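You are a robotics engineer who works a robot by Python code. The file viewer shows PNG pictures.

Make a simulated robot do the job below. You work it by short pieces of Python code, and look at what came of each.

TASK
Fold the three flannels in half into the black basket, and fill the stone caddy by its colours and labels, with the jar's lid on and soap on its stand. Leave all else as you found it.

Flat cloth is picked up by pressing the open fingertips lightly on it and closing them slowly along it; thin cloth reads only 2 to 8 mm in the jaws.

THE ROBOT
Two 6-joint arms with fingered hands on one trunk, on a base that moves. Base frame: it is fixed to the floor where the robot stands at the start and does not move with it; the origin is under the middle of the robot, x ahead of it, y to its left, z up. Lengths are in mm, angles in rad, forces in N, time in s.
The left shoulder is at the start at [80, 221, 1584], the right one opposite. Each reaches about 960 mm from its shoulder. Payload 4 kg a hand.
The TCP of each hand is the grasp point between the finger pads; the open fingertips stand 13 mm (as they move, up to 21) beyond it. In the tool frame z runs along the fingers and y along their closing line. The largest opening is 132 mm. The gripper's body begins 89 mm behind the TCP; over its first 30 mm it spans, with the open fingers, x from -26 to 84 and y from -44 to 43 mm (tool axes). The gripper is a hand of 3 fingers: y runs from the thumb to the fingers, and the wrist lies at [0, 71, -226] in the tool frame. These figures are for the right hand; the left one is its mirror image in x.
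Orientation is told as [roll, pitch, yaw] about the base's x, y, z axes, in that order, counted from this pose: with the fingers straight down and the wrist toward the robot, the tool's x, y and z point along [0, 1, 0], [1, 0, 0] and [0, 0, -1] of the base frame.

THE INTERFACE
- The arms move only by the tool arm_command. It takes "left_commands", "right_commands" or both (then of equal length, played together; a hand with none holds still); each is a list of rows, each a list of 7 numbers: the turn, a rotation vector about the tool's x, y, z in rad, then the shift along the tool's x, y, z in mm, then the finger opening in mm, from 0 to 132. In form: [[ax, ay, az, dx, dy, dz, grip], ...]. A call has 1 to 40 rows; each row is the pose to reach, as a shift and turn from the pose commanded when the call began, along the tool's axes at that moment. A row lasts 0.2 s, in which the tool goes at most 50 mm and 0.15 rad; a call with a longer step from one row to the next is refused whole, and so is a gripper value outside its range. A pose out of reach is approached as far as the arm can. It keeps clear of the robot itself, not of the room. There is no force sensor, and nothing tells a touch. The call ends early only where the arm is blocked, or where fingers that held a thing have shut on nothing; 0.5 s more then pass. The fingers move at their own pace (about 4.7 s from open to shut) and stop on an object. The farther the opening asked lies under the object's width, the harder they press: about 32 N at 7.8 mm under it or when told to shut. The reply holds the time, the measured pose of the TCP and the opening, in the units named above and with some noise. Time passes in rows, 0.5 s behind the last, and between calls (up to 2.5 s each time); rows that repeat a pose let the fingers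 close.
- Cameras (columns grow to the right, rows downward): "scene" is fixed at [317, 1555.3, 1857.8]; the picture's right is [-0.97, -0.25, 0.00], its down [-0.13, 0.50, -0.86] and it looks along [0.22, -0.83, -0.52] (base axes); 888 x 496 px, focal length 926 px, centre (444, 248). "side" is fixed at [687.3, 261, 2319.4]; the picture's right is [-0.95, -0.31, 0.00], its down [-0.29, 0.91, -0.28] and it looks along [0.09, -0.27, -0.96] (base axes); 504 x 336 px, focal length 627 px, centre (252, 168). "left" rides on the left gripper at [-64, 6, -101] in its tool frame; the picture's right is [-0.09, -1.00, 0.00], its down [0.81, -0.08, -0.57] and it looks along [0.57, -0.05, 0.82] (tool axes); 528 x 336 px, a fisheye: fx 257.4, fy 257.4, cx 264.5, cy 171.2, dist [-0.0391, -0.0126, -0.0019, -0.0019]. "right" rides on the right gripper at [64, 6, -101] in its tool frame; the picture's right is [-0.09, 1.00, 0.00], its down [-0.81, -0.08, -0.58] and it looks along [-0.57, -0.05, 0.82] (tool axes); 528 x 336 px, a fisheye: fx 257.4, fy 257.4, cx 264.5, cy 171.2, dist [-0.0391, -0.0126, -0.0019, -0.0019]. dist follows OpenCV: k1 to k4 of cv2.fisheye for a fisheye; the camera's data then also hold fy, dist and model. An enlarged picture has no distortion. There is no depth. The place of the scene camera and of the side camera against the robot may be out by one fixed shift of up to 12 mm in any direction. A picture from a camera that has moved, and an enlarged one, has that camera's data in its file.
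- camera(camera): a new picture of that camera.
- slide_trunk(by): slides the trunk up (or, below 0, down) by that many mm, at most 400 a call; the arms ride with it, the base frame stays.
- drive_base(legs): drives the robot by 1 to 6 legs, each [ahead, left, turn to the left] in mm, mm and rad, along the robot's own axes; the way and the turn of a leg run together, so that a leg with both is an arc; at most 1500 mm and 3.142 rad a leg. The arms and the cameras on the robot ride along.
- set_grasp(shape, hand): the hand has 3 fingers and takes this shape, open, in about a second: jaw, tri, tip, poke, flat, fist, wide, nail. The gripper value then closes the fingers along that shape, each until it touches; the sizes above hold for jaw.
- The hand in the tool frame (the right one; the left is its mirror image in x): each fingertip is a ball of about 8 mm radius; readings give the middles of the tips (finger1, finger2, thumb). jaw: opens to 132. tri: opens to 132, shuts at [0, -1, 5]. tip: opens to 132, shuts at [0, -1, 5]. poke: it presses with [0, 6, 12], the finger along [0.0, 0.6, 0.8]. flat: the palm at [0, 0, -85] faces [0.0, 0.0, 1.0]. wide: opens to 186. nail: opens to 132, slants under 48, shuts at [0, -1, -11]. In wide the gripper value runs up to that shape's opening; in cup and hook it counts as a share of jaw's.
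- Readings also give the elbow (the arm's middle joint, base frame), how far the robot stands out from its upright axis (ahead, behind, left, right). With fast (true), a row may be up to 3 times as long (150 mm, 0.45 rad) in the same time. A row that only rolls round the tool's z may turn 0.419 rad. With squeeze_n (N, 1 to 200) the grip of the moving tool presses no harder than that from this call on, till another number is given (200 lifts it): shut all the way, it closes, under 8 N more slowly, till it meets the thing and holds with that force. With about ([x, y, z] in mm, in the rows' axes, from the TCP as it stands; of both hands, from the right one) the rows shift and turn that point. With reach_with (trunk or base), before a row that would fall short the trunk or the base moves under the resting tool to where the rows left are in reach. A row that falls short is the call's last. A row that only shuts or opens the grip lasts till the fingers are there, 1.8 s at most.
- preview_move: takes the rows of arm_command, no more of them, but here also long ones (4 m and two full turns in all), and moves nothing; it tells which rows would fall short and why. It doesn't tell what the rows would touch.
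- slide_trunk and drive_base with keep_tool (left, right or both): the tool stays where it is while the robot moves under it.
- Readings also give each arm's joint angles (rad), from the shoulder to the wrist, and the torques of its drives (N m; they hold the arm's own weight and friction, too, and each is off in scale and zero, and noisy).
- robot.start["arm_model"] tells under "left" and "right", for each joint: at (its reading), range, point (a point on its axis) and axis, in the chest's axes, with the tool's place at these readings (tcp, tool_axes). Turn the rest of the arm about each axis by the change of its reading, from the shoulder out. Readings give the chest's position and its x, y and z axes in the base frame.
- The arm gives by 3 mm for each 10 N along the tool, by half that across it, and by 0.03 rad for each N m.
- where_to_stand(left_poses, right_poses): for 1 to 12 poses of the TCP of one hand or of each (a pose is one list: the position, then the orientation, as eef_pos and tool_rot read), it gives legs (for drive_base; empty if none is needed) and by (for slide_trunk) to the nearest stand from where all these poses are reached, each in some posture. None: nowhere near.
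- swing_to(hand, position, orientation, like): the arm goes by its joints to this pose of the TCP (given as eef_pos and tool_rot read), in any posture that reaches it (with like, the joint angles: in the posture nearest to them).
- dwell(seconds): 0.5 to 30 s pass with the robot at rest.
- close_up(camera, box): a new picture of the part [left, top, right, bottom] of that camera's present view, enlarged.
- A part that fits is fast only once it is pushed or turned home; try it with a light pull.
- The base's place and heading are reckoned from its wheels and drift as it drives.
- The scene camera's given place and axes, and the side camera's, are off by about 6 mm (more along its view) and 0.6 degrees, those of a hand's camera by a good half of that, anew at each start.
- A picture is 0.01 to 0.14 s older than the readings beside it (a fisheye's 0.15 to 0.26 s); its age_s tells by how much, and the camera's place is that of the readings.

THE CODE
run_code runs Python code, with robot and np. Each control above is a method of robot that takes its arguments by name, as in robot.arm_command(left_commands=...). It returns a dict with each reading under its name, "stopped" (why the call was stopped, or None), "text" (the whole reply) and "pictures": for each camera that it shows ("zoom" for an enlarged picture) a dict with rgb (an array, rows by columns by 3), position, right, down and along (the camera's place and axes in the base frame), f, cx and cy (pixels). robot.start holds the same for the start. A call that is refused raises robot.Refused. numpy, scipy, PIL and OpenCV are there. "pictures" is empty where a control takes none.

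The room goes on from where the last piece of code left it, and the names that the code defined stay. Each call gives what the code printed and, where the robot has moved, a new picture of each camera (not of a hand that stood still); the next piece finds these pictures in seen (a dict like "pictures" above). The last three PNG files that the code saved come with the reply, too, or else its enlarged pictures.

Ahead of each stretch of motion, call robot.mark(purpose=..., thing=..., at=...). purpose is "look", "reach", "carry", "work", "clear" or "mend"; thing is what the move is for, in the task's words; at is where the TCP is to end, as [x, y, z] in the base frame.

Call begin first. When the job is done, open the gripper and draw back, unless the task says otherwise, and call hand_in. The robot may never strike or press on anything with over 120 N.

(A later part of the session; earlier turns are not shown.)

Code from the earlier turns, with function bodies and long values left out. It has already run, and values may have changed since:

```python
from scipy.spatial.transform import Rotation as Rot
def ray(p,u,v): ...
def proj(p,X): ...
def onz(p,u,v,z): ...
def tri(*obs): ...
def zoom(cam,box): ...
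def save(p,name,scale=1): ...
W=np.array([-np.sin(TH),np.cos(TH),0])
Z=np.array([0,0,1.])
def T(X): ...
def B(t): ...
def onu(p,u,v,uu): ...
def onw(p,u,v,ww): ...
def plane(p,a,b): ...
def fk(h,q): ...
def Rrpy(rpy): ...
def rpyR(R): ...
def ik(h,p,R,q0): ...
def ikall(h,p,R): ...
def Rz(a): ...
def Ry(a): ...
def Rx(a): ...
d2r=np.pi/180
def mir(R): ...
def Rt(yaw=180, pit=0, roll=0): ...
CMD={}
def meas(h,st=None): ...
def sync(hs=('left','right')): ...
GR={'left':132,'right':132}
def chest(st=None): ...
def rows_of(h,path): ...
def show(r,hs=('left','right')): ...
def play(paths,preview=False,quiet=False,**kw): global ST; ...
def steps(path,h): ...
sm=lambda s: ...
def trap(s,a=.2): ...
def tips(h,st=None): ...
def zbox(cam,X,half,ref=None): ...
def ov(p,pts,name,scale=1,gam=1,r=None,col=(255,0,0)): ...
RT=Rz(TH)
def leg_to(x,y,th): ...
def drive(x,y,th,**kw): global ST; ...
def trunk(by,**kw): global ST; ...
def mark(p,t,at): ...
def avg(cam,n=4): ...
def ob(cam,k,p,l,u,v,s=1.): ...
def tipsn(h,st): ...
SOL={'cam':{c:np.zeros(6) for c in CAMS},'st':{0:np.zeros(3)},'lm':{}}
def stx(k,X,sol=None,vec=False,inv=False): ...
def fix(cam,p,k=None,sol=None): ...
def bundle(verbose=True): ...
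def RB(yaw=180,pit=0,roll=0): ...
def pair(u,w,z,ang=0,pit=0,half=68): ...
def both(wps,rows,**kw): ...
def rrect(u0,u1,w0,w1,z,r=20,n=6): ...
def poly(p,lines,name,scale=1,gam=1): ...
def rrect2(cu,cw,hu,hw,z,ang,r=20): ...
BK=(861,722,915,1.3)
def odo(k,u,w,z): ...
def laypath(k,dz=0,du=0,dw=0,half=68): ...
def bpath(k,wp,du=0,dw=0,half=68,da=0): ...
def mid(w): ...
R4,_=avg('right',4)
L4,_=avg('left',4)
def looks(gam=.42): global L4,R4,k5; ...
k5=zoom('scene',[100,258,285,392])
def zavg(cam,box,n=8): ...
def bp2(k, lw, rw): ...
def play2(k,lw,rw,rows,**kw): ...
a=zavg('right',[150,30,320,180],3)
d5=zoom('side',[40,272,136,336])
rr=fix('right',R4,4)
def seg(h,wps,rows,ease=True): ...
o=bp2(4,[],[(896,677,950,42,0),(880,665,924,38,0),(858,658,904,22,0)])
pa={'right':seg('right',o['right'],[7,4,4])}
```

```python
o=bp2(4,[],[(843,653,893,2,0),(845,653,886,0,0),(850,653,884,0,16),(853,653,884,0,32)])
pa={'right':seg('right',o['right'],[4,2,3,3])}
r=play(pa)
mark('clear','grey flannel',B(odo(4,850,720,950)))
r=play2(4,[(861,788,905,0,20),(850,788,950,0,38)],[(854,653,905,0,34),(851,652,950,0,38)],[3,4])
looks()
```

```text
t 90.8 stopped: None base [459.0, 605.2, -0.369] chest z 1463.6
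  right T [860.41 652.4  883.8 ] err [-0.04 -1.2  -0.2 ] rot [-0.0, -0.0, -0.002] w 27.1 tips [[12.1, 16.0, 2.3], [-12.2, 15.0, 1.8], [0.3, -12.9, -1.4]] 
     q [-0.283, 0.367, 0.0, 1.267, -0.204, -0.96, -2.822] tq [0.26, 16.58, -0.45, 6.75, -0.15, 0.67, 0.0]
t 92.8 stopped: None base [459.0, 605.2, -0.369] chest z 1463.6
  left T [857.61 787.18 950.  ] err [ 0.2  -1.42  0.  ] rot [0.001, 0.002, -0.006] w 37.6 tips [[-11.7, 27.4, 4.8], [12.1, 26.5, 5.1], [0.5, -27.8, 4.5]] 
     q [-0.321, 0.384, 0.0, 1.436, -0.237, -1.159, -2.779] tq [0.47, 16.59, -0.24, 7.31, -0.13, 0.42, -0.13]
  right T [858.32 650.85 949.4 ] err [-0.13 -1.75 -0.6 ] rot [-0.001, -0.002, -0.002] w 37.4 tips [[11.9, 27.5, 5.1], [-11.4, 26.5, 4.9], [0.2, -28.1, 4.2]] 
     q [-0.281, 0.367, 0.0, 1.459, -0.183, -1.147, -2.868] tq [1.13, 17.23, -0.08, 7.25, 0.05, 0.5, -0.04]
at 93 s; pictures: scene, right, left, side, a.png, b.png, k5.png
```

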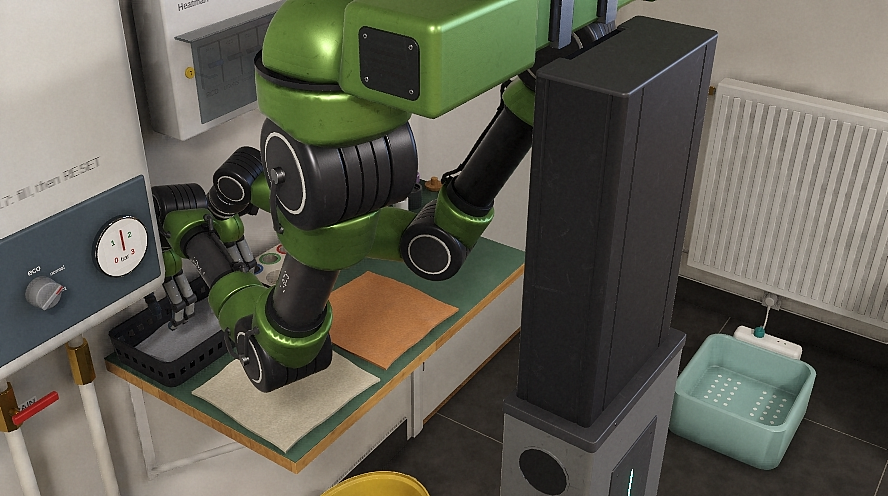

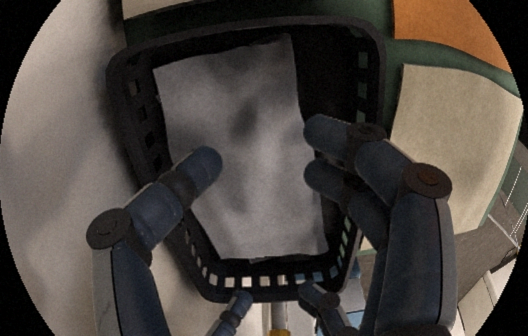

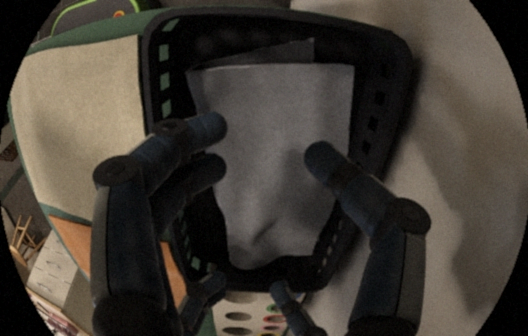

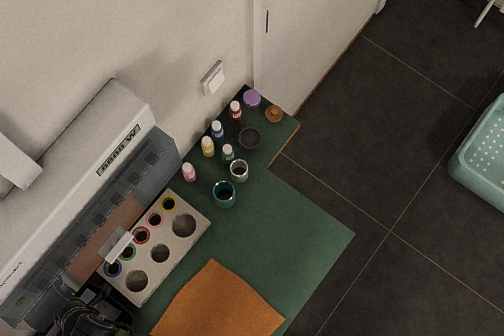

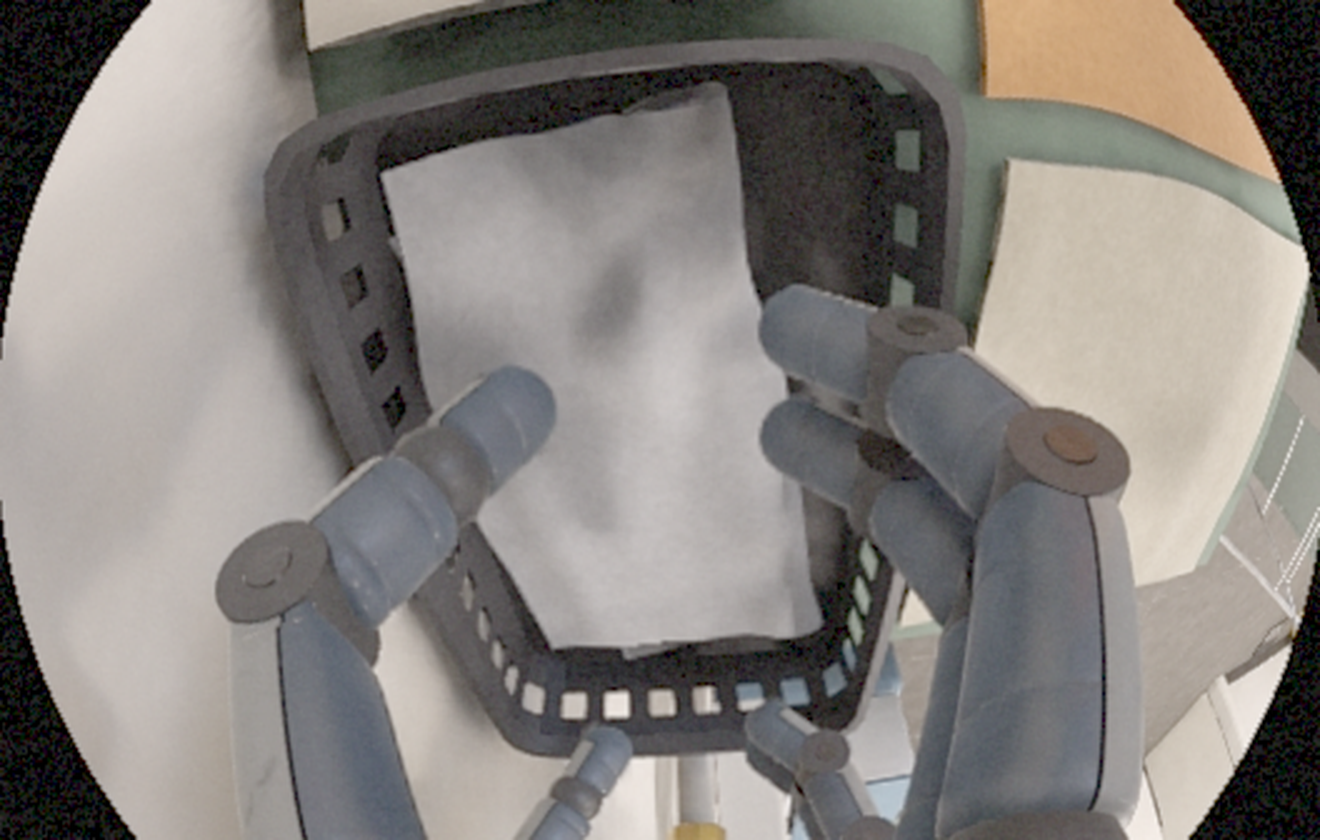

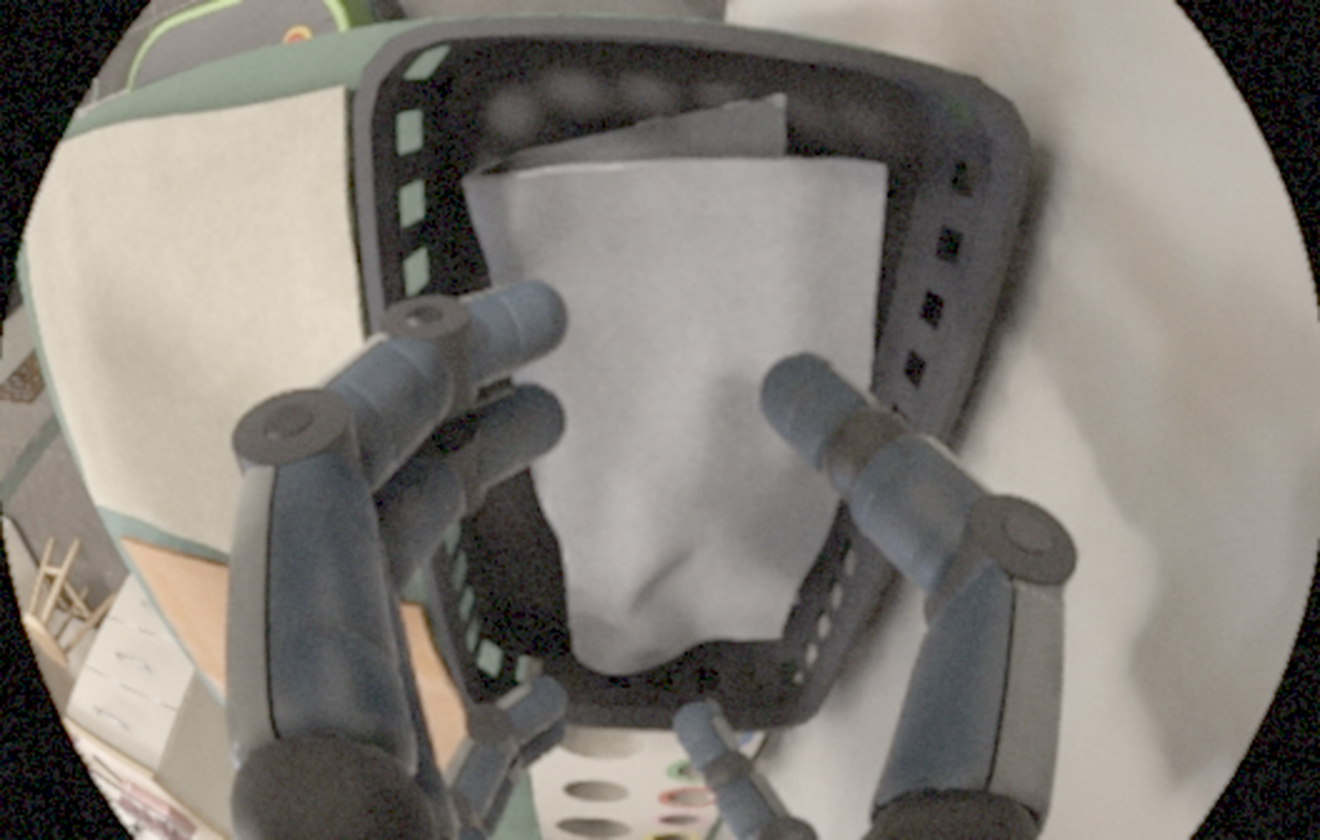

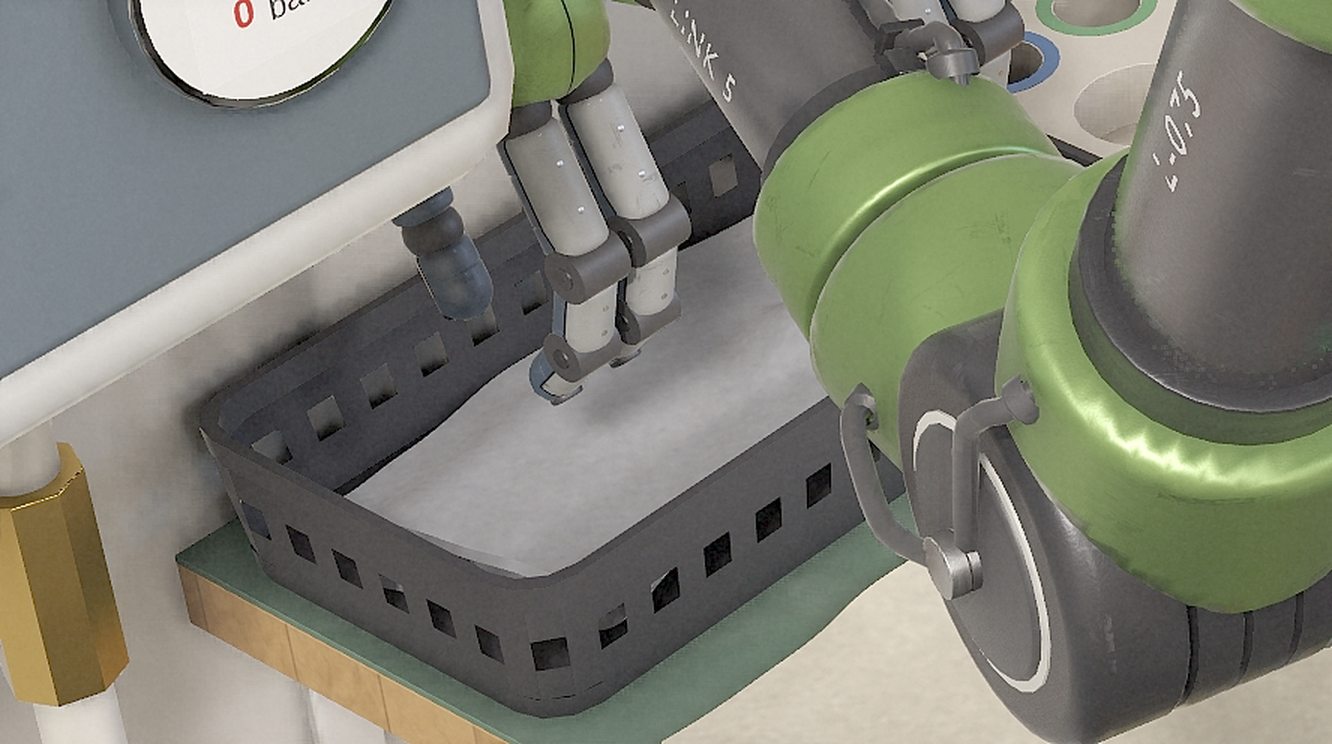

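```python
l=fix('left',L4,4);rr=fix('right',R4,4)
for n,(p,u,v,z) in dict(lowL=(l,786,93,868),topL=(l,887,165,872),foldL=(l,465,180,880),topR=(rr,382,172,872),lowR=(rr,390,240,870),foldR=(rr,722,85,885)).items(): print(n,T(onz(p,u/2.5,v/2.5,z)))
for a,b in (((887,165),(552,645)),((786,93),(624,657)),((783,637),(382,172)),((465,180),(822,630)),((600,672),(722,85))): 
    X,e=tri((l,a[0]/2.5,a[1]/2.5),(rr,b[0]/2.5,b[1]/2.5));print(T(X),e)
a=zavg('right',[140,20,310,150],3);ov(a,[],'a.png',1.6,.45)
```

```text
lowL [879.91 840.79 868.  ]
topL [912.86 825.67 872.  ]
foldL [792.58 808.28 880.  ]
topR [927.53 613.62 872.  ]
lowR [930.53 635.51 870.  ]
foldR [831.72 600.09 885.  ]
[912.46 825.84 873.22] [0.1, 0.1]
[880.23 840.91 870.09] [0.7, 0.7]
[926.79 613.11 875.88] [1.0, 1.0]
[793.3  809.36 884.53] [0.6, 0.6]
[837.84 599.72 893.24] [5.4, 5.4]
at 93 s; pictures: a.png
```

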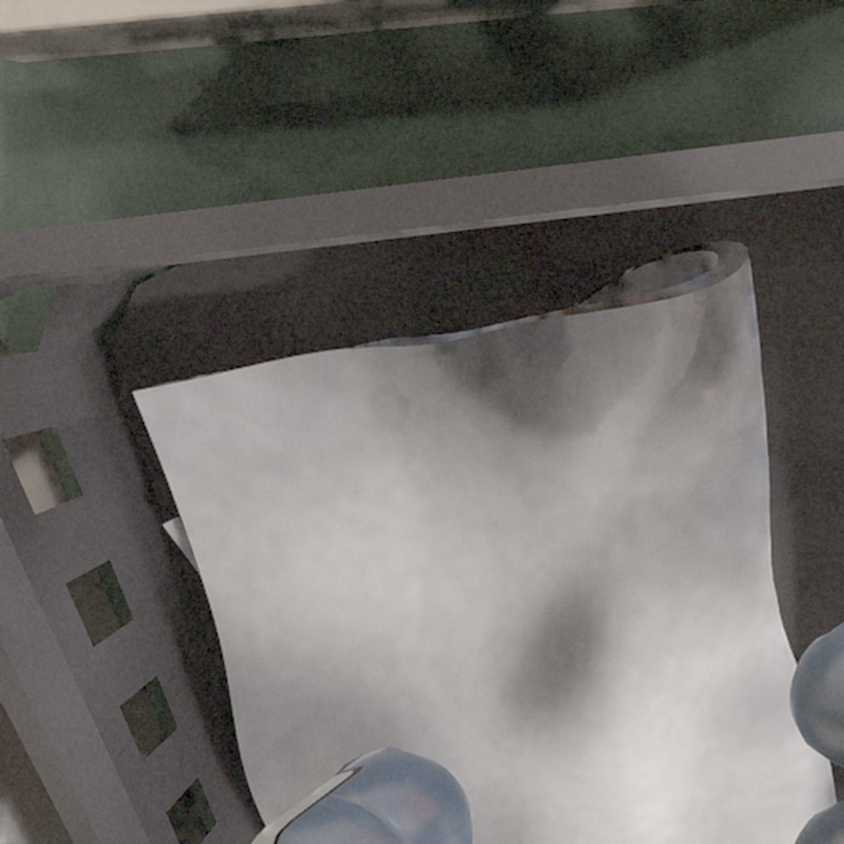

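```python
Rl=RT@Rz(BK[3]*d2r-SOL['st'][4][2])@Rt(180,28,19)
tp=np.array([-12,8.5,4.5])
def at_tip(u,w,z): return B(odo(4,u,w,z))-Rl@tp
wl=[(at_tip(861,827,900),Rl,0),(at_tip(862,829,872.5),Rl,0)]
o=bp2(4,[],[(800,640,965,0,38),(780,640,970,0,38)])
pa={'left':seg('left',wl,[8,4]),'right':seg('right',o['right'],[8,4])}
print(steps(pa['left'],'left'),Rl[:,2],[T(wl[1][0]+Rl@np.array(t)) for t in ([-12,8.5,4.5],[12,8.5,4.5],[0,-7,1])])
play(pa,preview=True)
mark('mend','grey flannel',at_tip(899,830,872.5))
r=play(pa)
looks()
```

```text
(np.float64(9.176871746562195), 0.10808444656813097) [ 0.54  0.11 -0.83] [array([869.4, 829.6, 872.5]), array([869.92, 806.92, 864.69]), array([881.78, 815.16, 878.4 ])]
every row is in reach
left fingertips at the last pose, as now bent (base frame): [[1094.0, 472.0, 864.0], [1086.0, 450.0, 856.0], [1132.0, 437.0, 885.0]]
right fingertips at the last pose, as now bent (base frame): [[934.0, 314.0, 965.0], [942.0, 337.0, 965.0], [990.0, 307.0, 966.0]]
t 96.8 stopped: None base [459.0, 605.2, -0.369] chest z 1463.6
  left T [875.63 813.44 881.3 ] err [ 0.51 -2.35  5.18] rot [-0.002, -0.004, -0.0] w 0.0 tips [[-12.7, 0.2, 4.0], [11.3, 0.5, 1.5], [-0.1, -2.2, 2.3]] 
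     q [-0.438, 0.22, 0.0, 1.262, -1.08, -0.637, -2.279] tq [-0.79, 8.33, -0.15, 2.6, 0.74, 0.12, 0.19]
  right T [787.85 639.45 969.8 ] err [ 0.4  -1.13 -0.2 ] rot [-0.001, -0.002, -0.002] w 37.4 tips [[11.9, 27.5, 5.1], [-11.4, 26.5, 4.9], [0.2, -28.1, 4.2]] 
     q [-0.3, 0.195, 0.0, 1.758, -0.185, -1.278, -2.875] tq [0.52, 14.11, 0.22, 6.89, -0.12, 0.69, 0.03]
at 97 s; pictures: scene, right, left, side, a.png, b.png, k5.png
```

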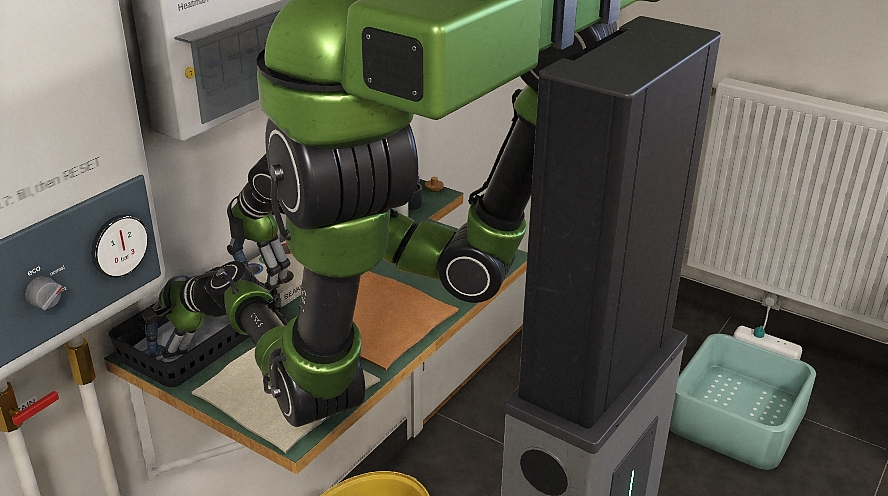

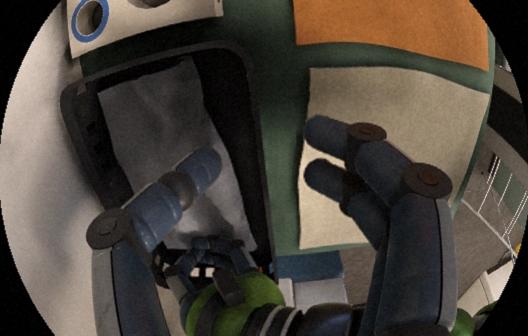

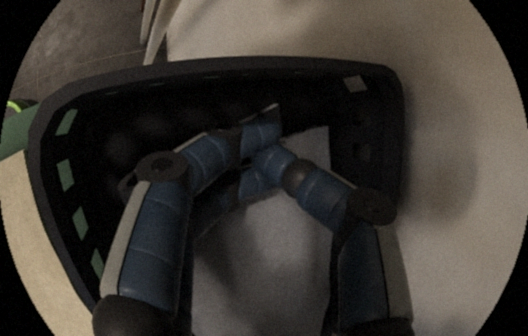

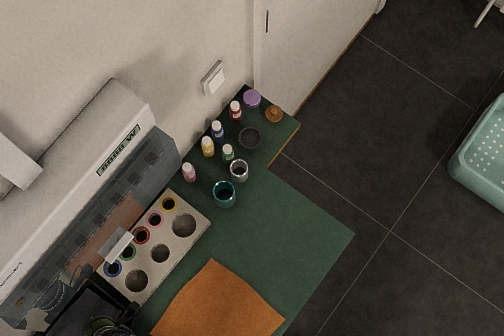

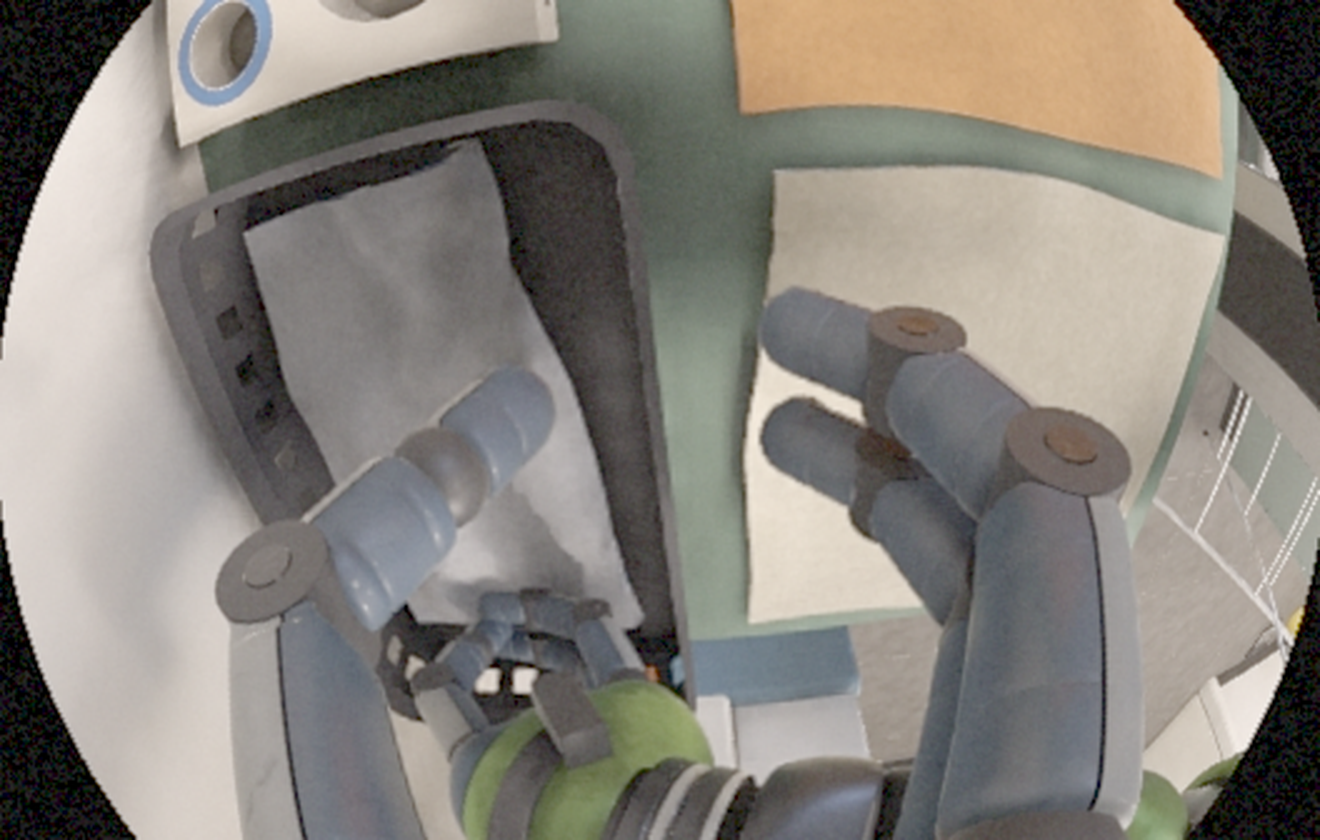

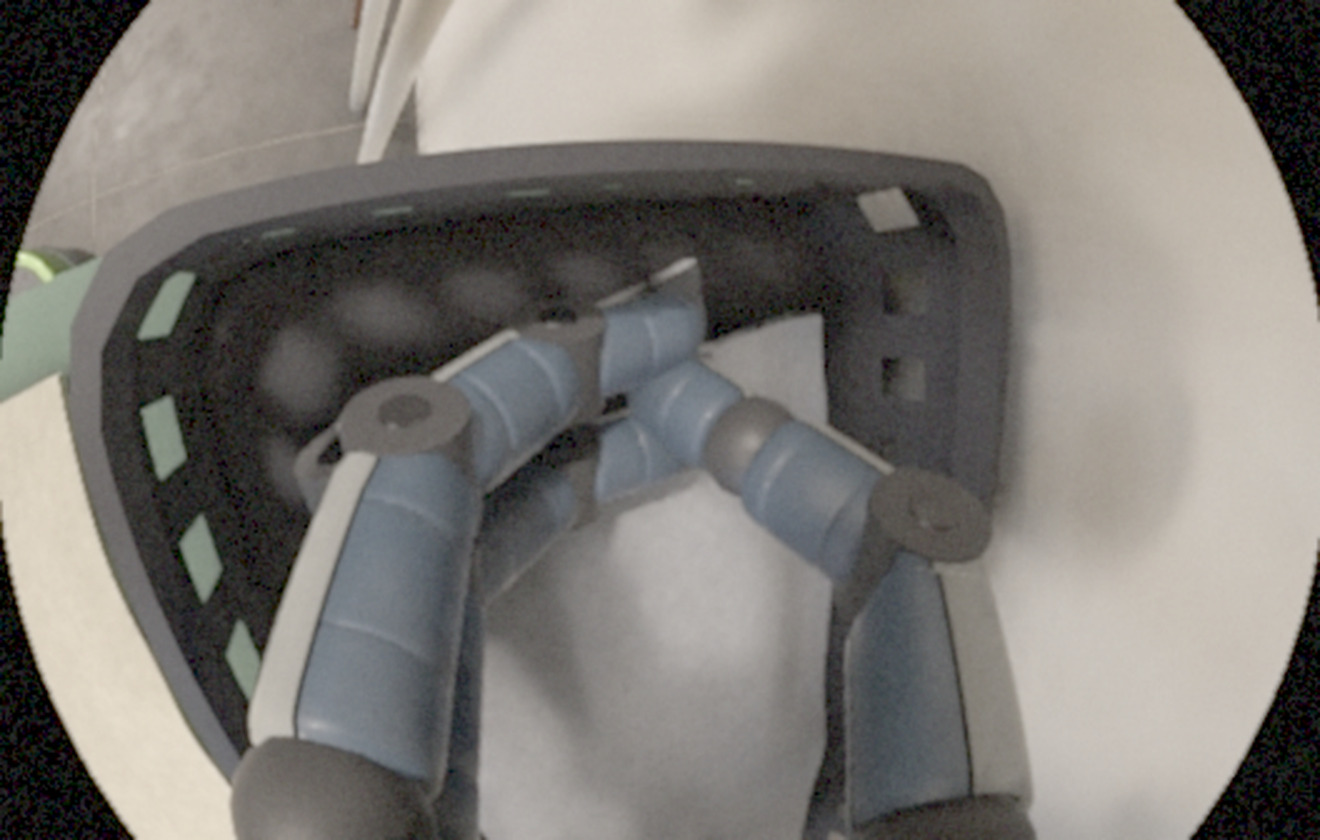

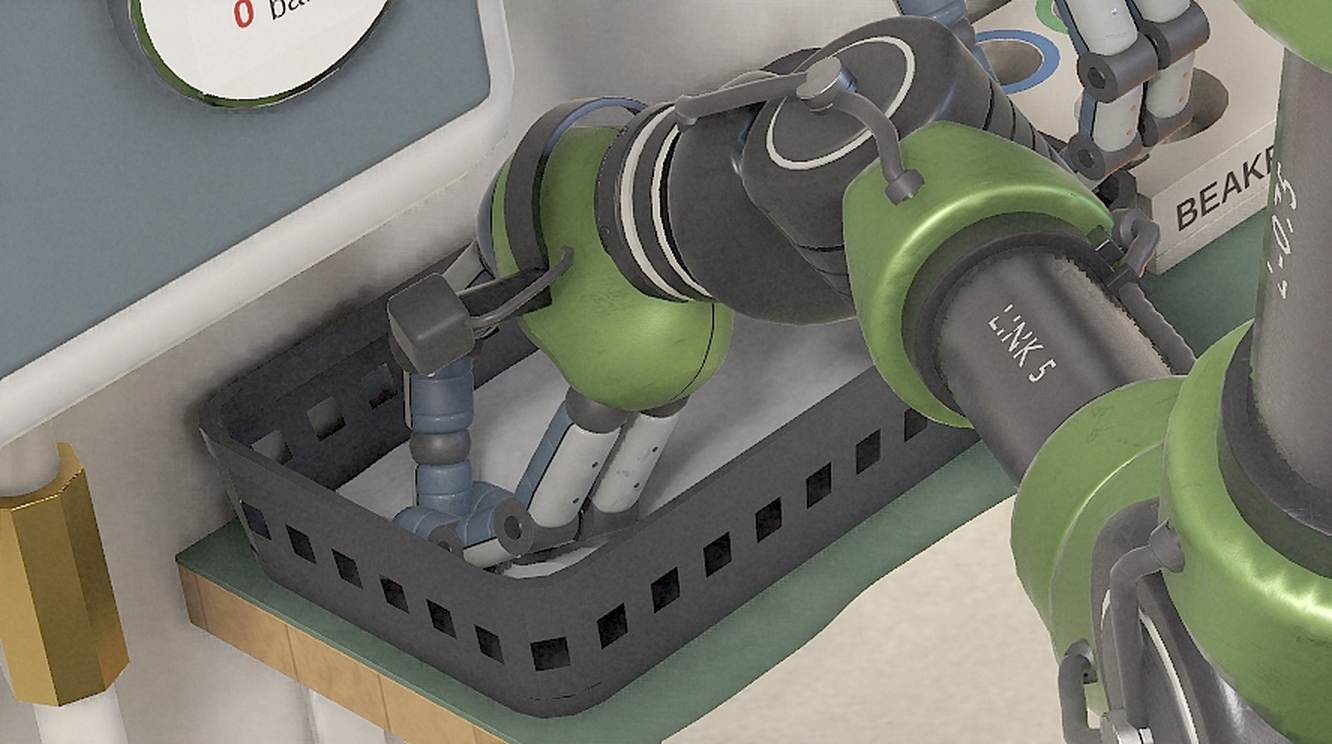

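```python
R_old=Rl
Rl=RT@Rz(BK[3]*d2r-SOL['st'][4][2])@Rt(180,26,-12)
tp=np.array([-12,15,5.])
wl=[(CMD['left'][0]+Z*18-W*3,RT@Rz(BK[3]*d2r)@Rt(180,27,10),8),(at_tip(860,828,890),Rl,14),(at_tip(860,829,873),Rl,14)]
pa={'left':seg('left',wl,[3,4,3])}
print(steps(pa['left'],'left'),[T(wl[2][0]+Rl@np.array(t)) for t in ([-12,15,5],[12,15,5],[0,-16,4],[-22,45,-41],[-84,6,-101])])
play(pa,preview=True)
r=play(pa)
looks()
```

```text
(np.float64(8.193182126368072), 0.127939296080621) [array([867.4, 829.6, 873. ]), array([867.94, 806.13, 877.99]), array([895.02, 821.51, 889.67]), array([819.93, 844.16, 898.5 ]), array([826.94, 919.75, 955.08])]
every row is in reach
left fingertips at the last pose, as now bent (base frame): [[1118.0, 461.0, 880.0], [1110.0, 440.0, 888.0], [1116.0, 450.0, 886.0]]
t 99.2 stopped: None base [459.0, 605.2, -0.369] chest z 1463.6
  left T [878.93 819.09 888.  ] err [ 0.02 -1.34  1.68] rot [0.002, -0.002, -0.004] w 13.9 tips [[-12.1, 13.7, 4.7], [11.8, 15.4, 5.1], [0.1, -16.0, 3.5]] 
     q [-0.23, 0.136, 0.0, 1.428, -0.361, -0.429, -2.52] tq [0.34, 11.37, -0.23, 6.47, -0.27, 0.68, -0.04]
at 99 s; pictures: scene, left, side, a.png, b.png, k5.png
```

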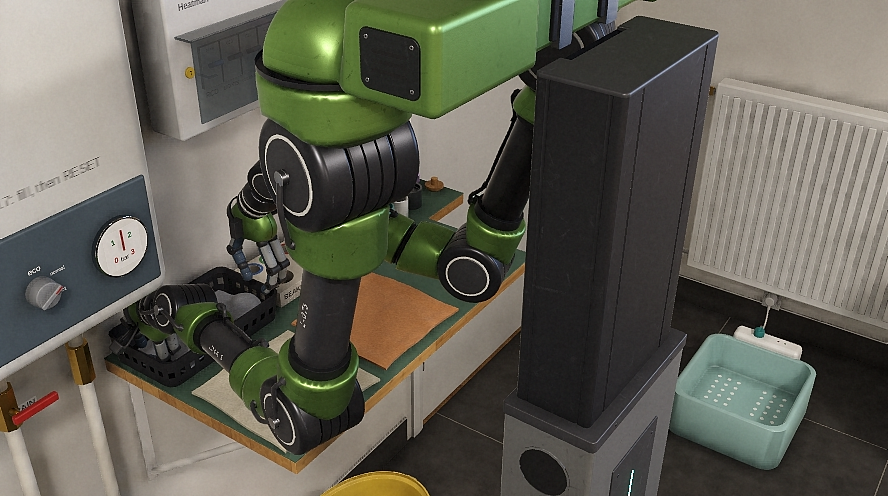

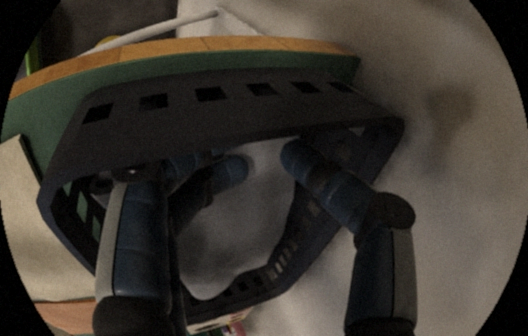

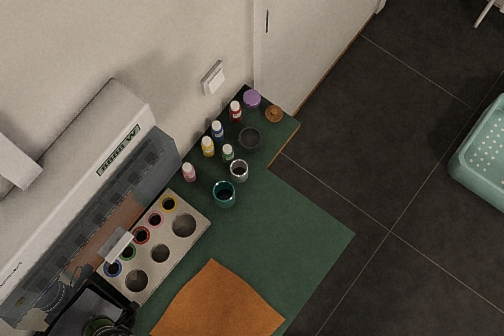

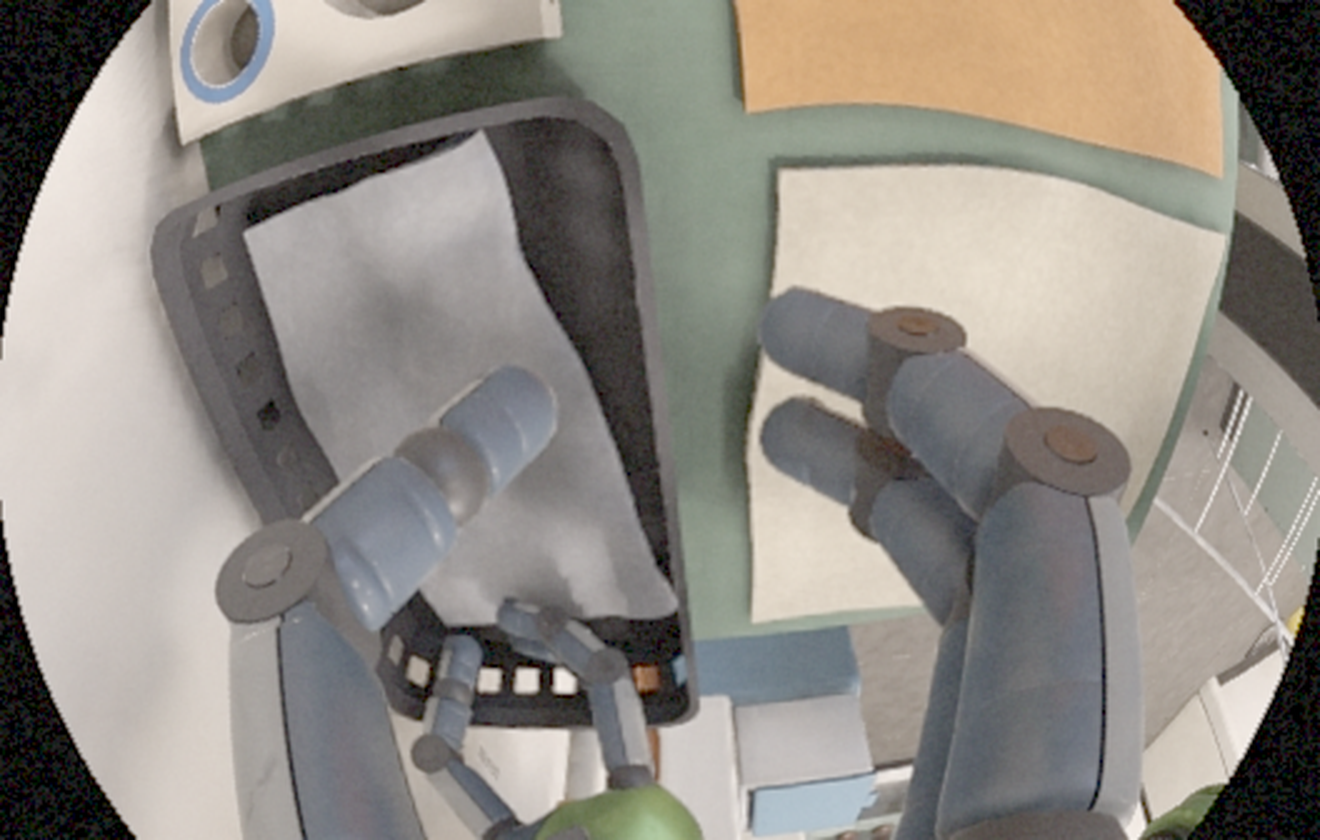

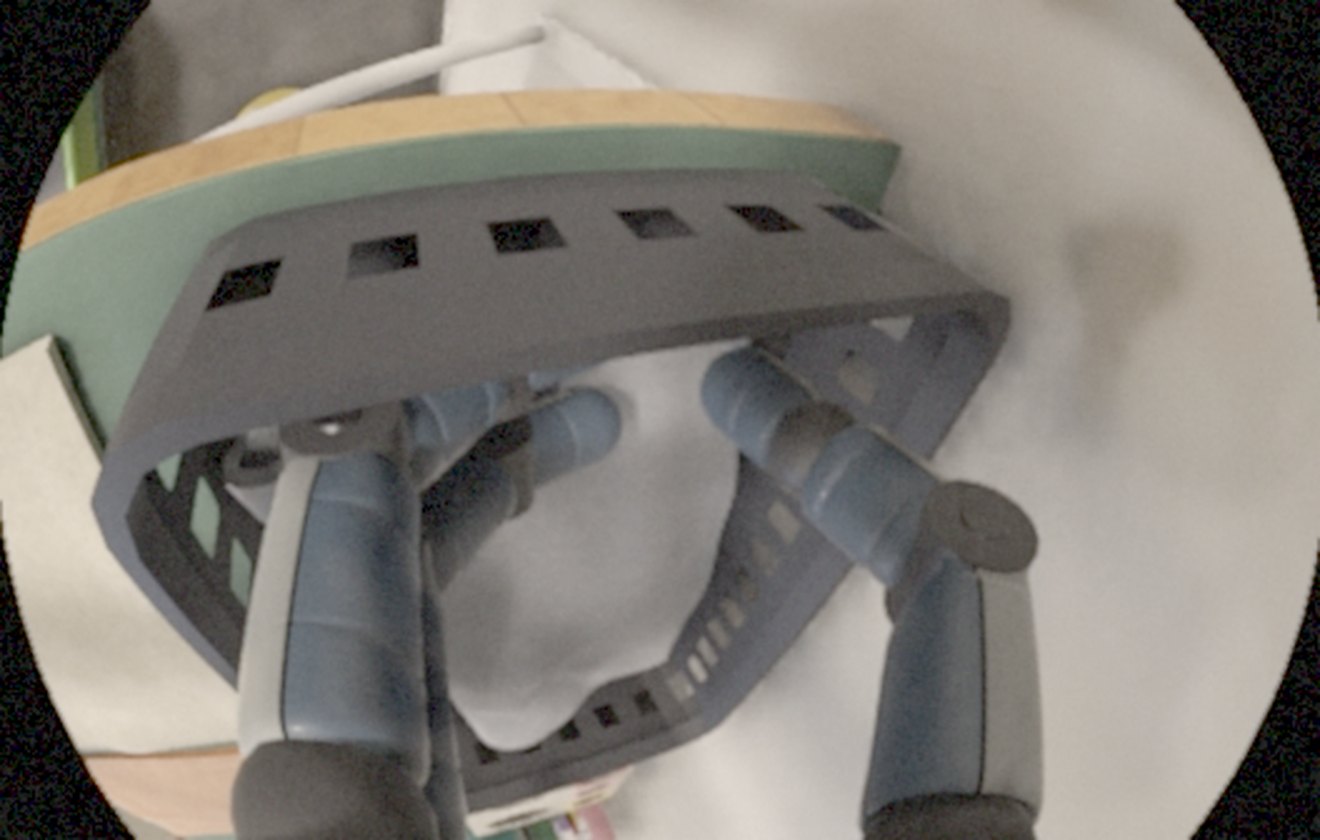

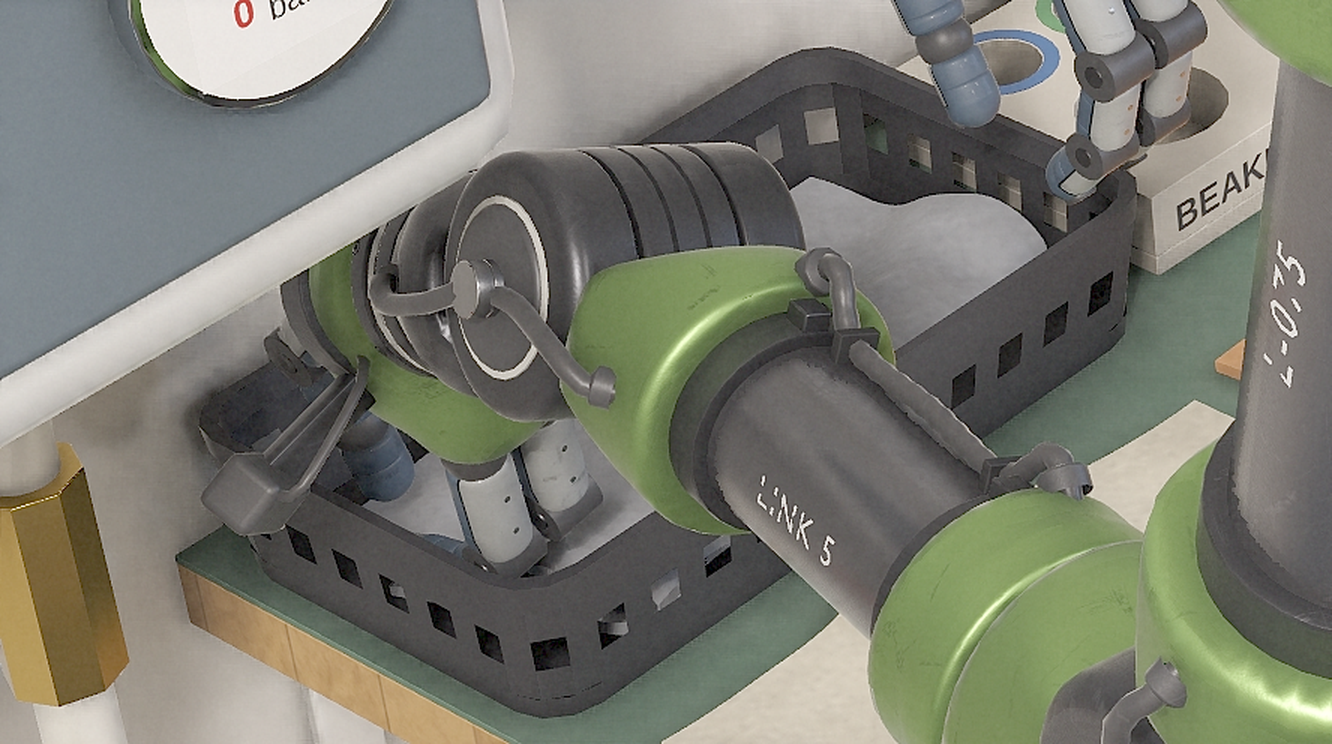

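```python
wl=[(at_tip(862,829,872),Rl,14),(at_tip(893,828,872),Rl,14)]
r=play({'left':seg('left',wl,[1,7])})
o=bp2(4,[(850,789,935,8,30),(790,783,965,0,38)],[])
wl=[(at_tip(890,824,888),RT@Rz(BK[3]*d2r)@Rt(180,25,-6),16)]+o['left']
pa={'left':seg('left',wl,[3,5,4])};print(steps(pa['left'],'left'))
mark('clear','grey flannel',wl[-1][0])
r=play(pa)
looks()
```

```text
t 101.0 stopped: None base [459.0, 605.2, -0.369] chest z 1463.6
  left T [910.39 818.27 887.6 ] err [-1.51 -1.17  2.28] rot [0.002, -0.002, -0.003] w 14.2 tips [[-12.4, 14.2, 4.4], [12.0, 15.8, 4.7], [-0.1, -15.1, 4.0]] 
     q [-0.216, 0.229, 0.0, 1.306, -0.36, -0.396, -2.524] tq [0.57, 13.72, -0.12, 5.63, -0.29, 0.64, -0.09]
(np.float64(22.256255187085358), 0.07772209646335505)
t 103.9 stopped: None base [459.0, 605.2, -0.369] chest z 1463.6
  left T [797.18 782.29 964.8 ] err [-0.24 -1.3  -0.2 ] rot [-0.001, -0.003, 0.0] w 35.1 tips [[-12.1, 27.2, 5.7], [11.7, 27.0, 6.0], [0.9, -27.9, 4.8]] 
     q [-0.375, 0.243, 0.0, 1.681, -0.267, -1.271, -2.749] tq [0.11, 13.82, -0.41, 6.63, -0.18, 0.42, -0.14]
at 104 s; pictures: scene, left, side, a.png, b.png, k5.png
```

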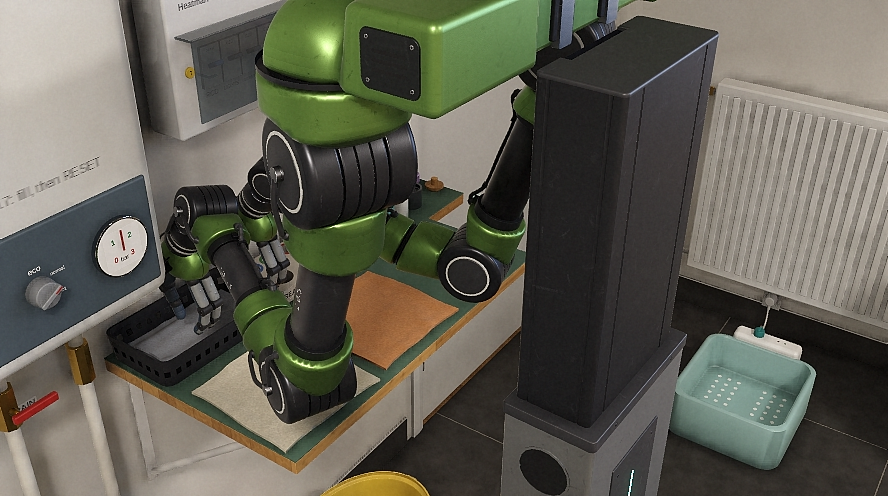

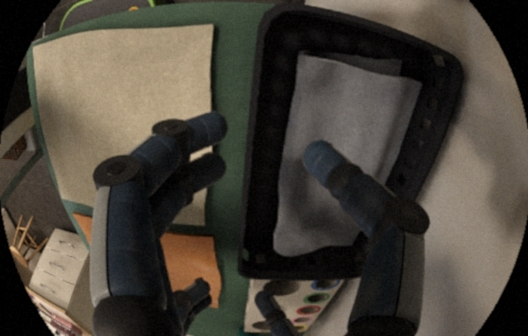

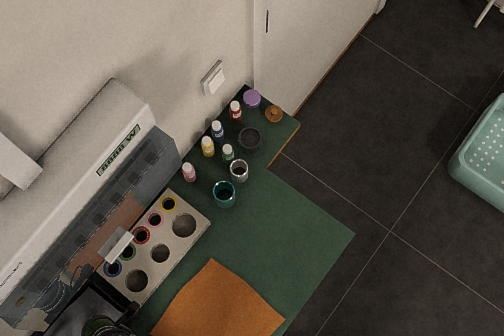

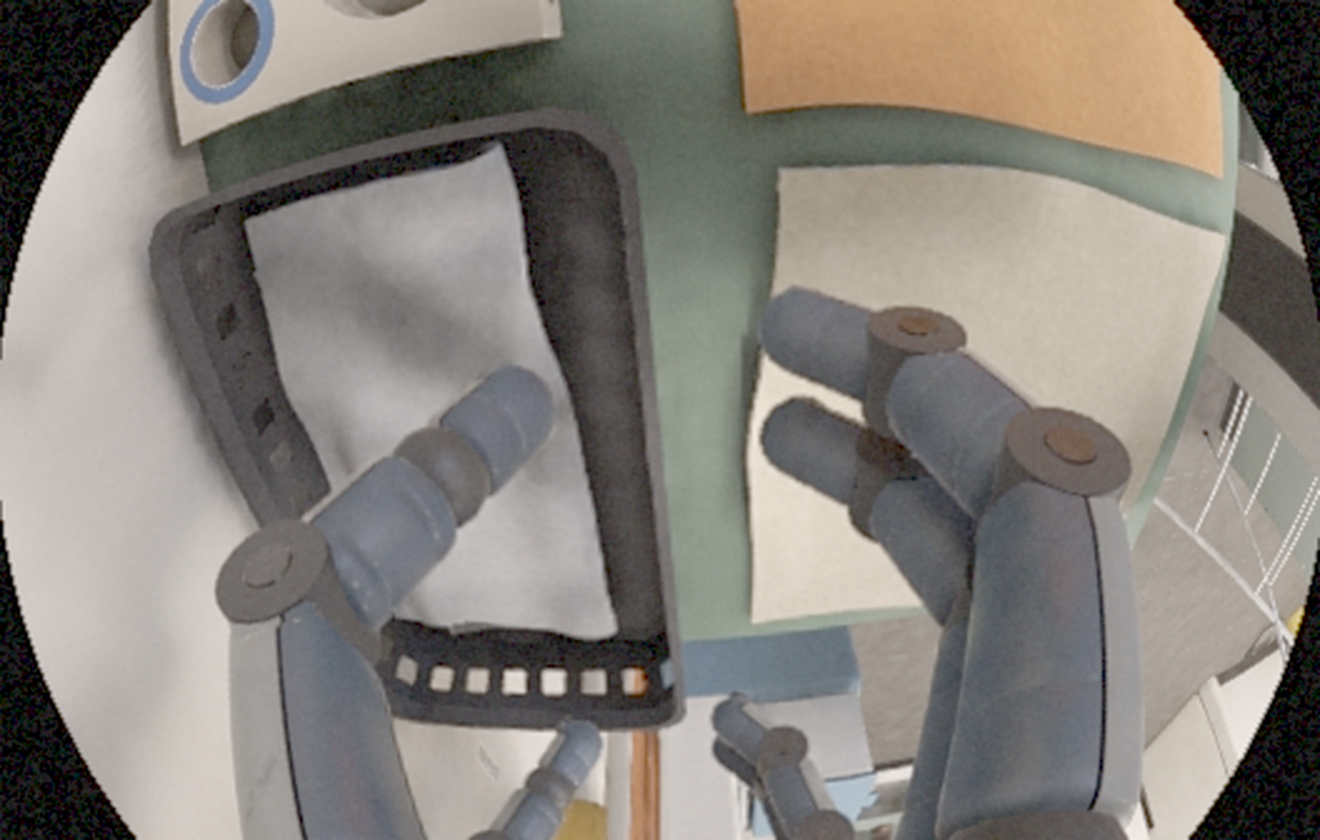

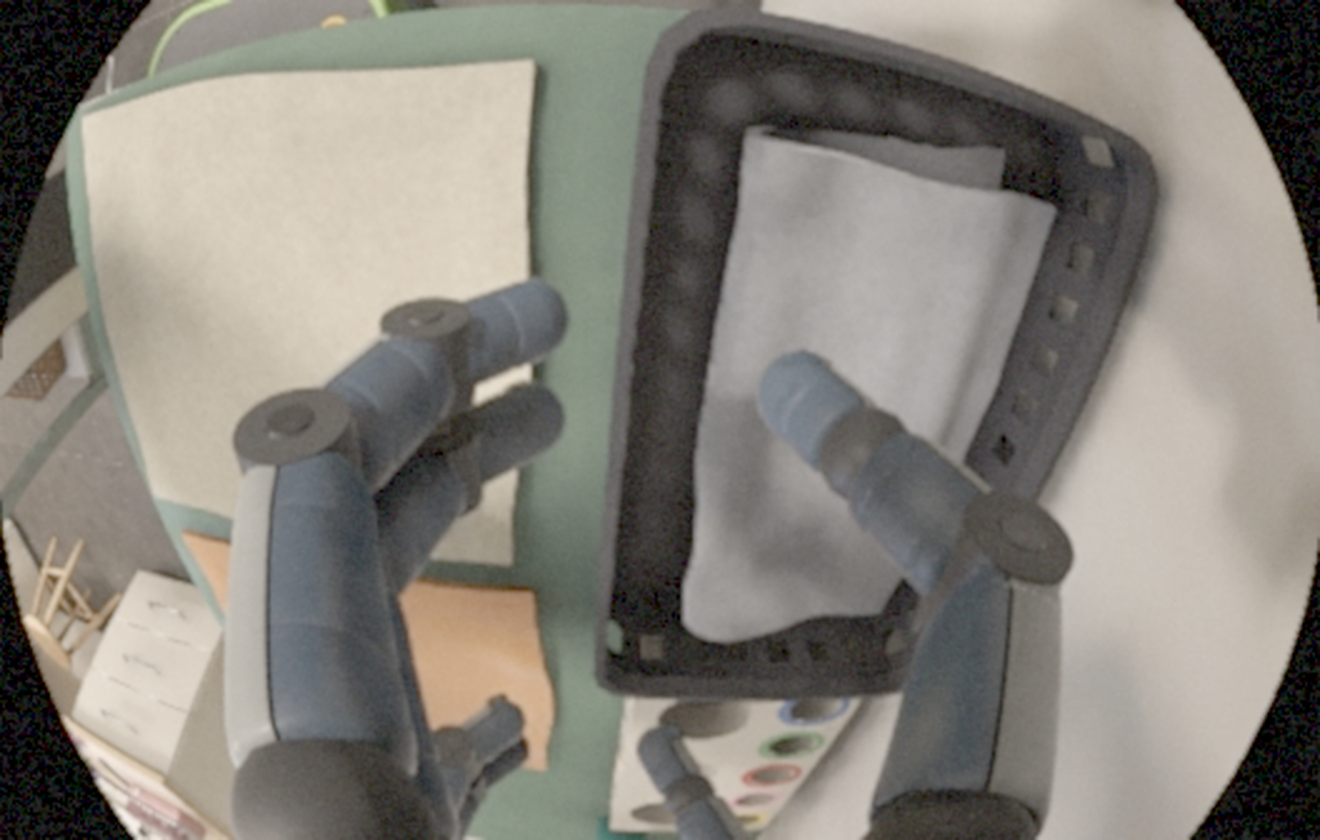

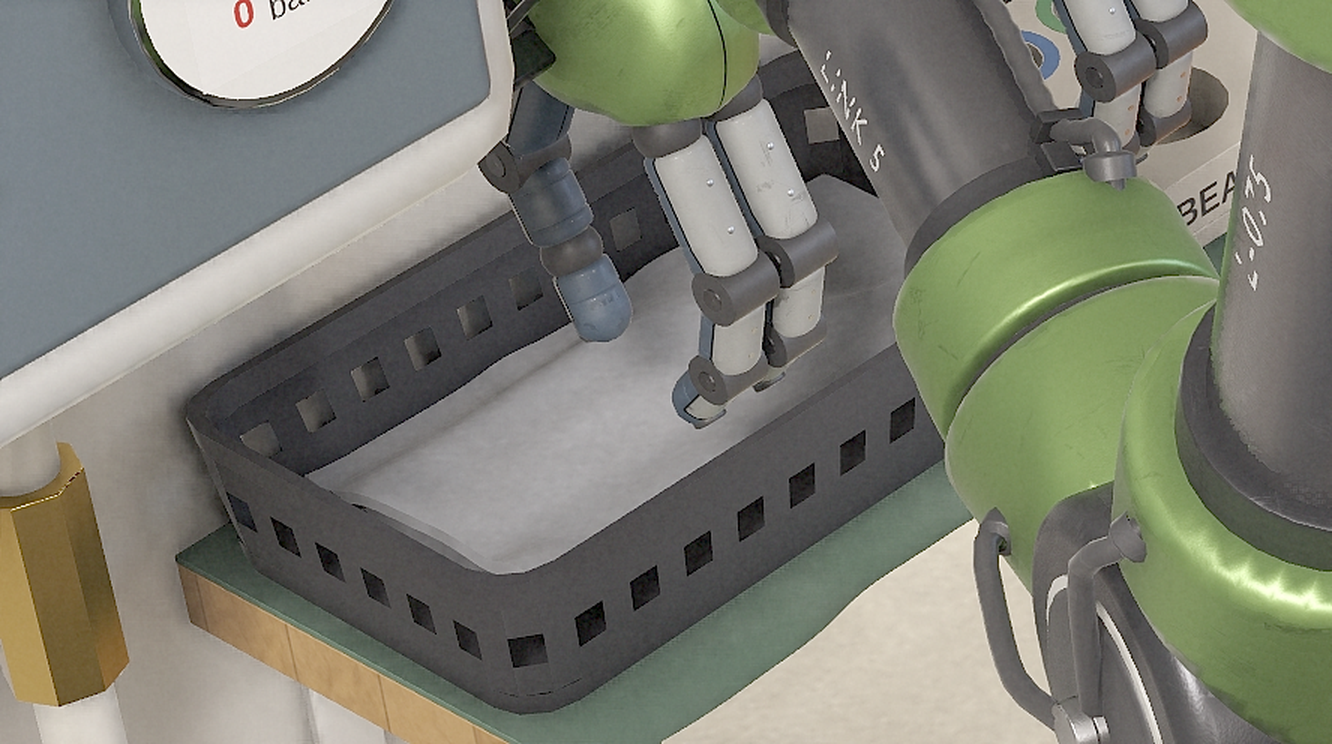

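```python
l=fix('left',L4,4);rr=fix('right',R4,4)
for n,(p,u,v,z) in dict(lowL=(l,1004,148,869),topL=(l,1055,208,873),foldL=(l,748,128,882),topR=(rr,246,221,874),lowR=(rr,255,273,870),foldR=(rr,500,142,888)).items(): print(n,T(onz(p,u/2.5,v/2.5,z)))
BK=(864,724.5,915,0.2)
Ls=[rrect2(BK[0],BK[1],78,132,BK[2],BK[3]),rrect2(BK[0],BK[1],72,126,BK[2],BK[3],14)]
poly(rr,Ls,'a.png',2.5,.5);poly(l,Ls,'b.png',2.5,.5);poly(fix('scene',k5),Ls,'k5.png',1.5,.5)
```

```text
lowL [901.46 836.17 869.  ]
topL [927.43 821.38 873.  ]
foldL [810.36 823.55 882.  ]
topR [926.07 609.57 874.  ]
lowR [931.75 631.24 870.  ]
foldR [821.9  600.52 888.  ]
at 104 s; pictures: a.png, b.png, k5.png
```

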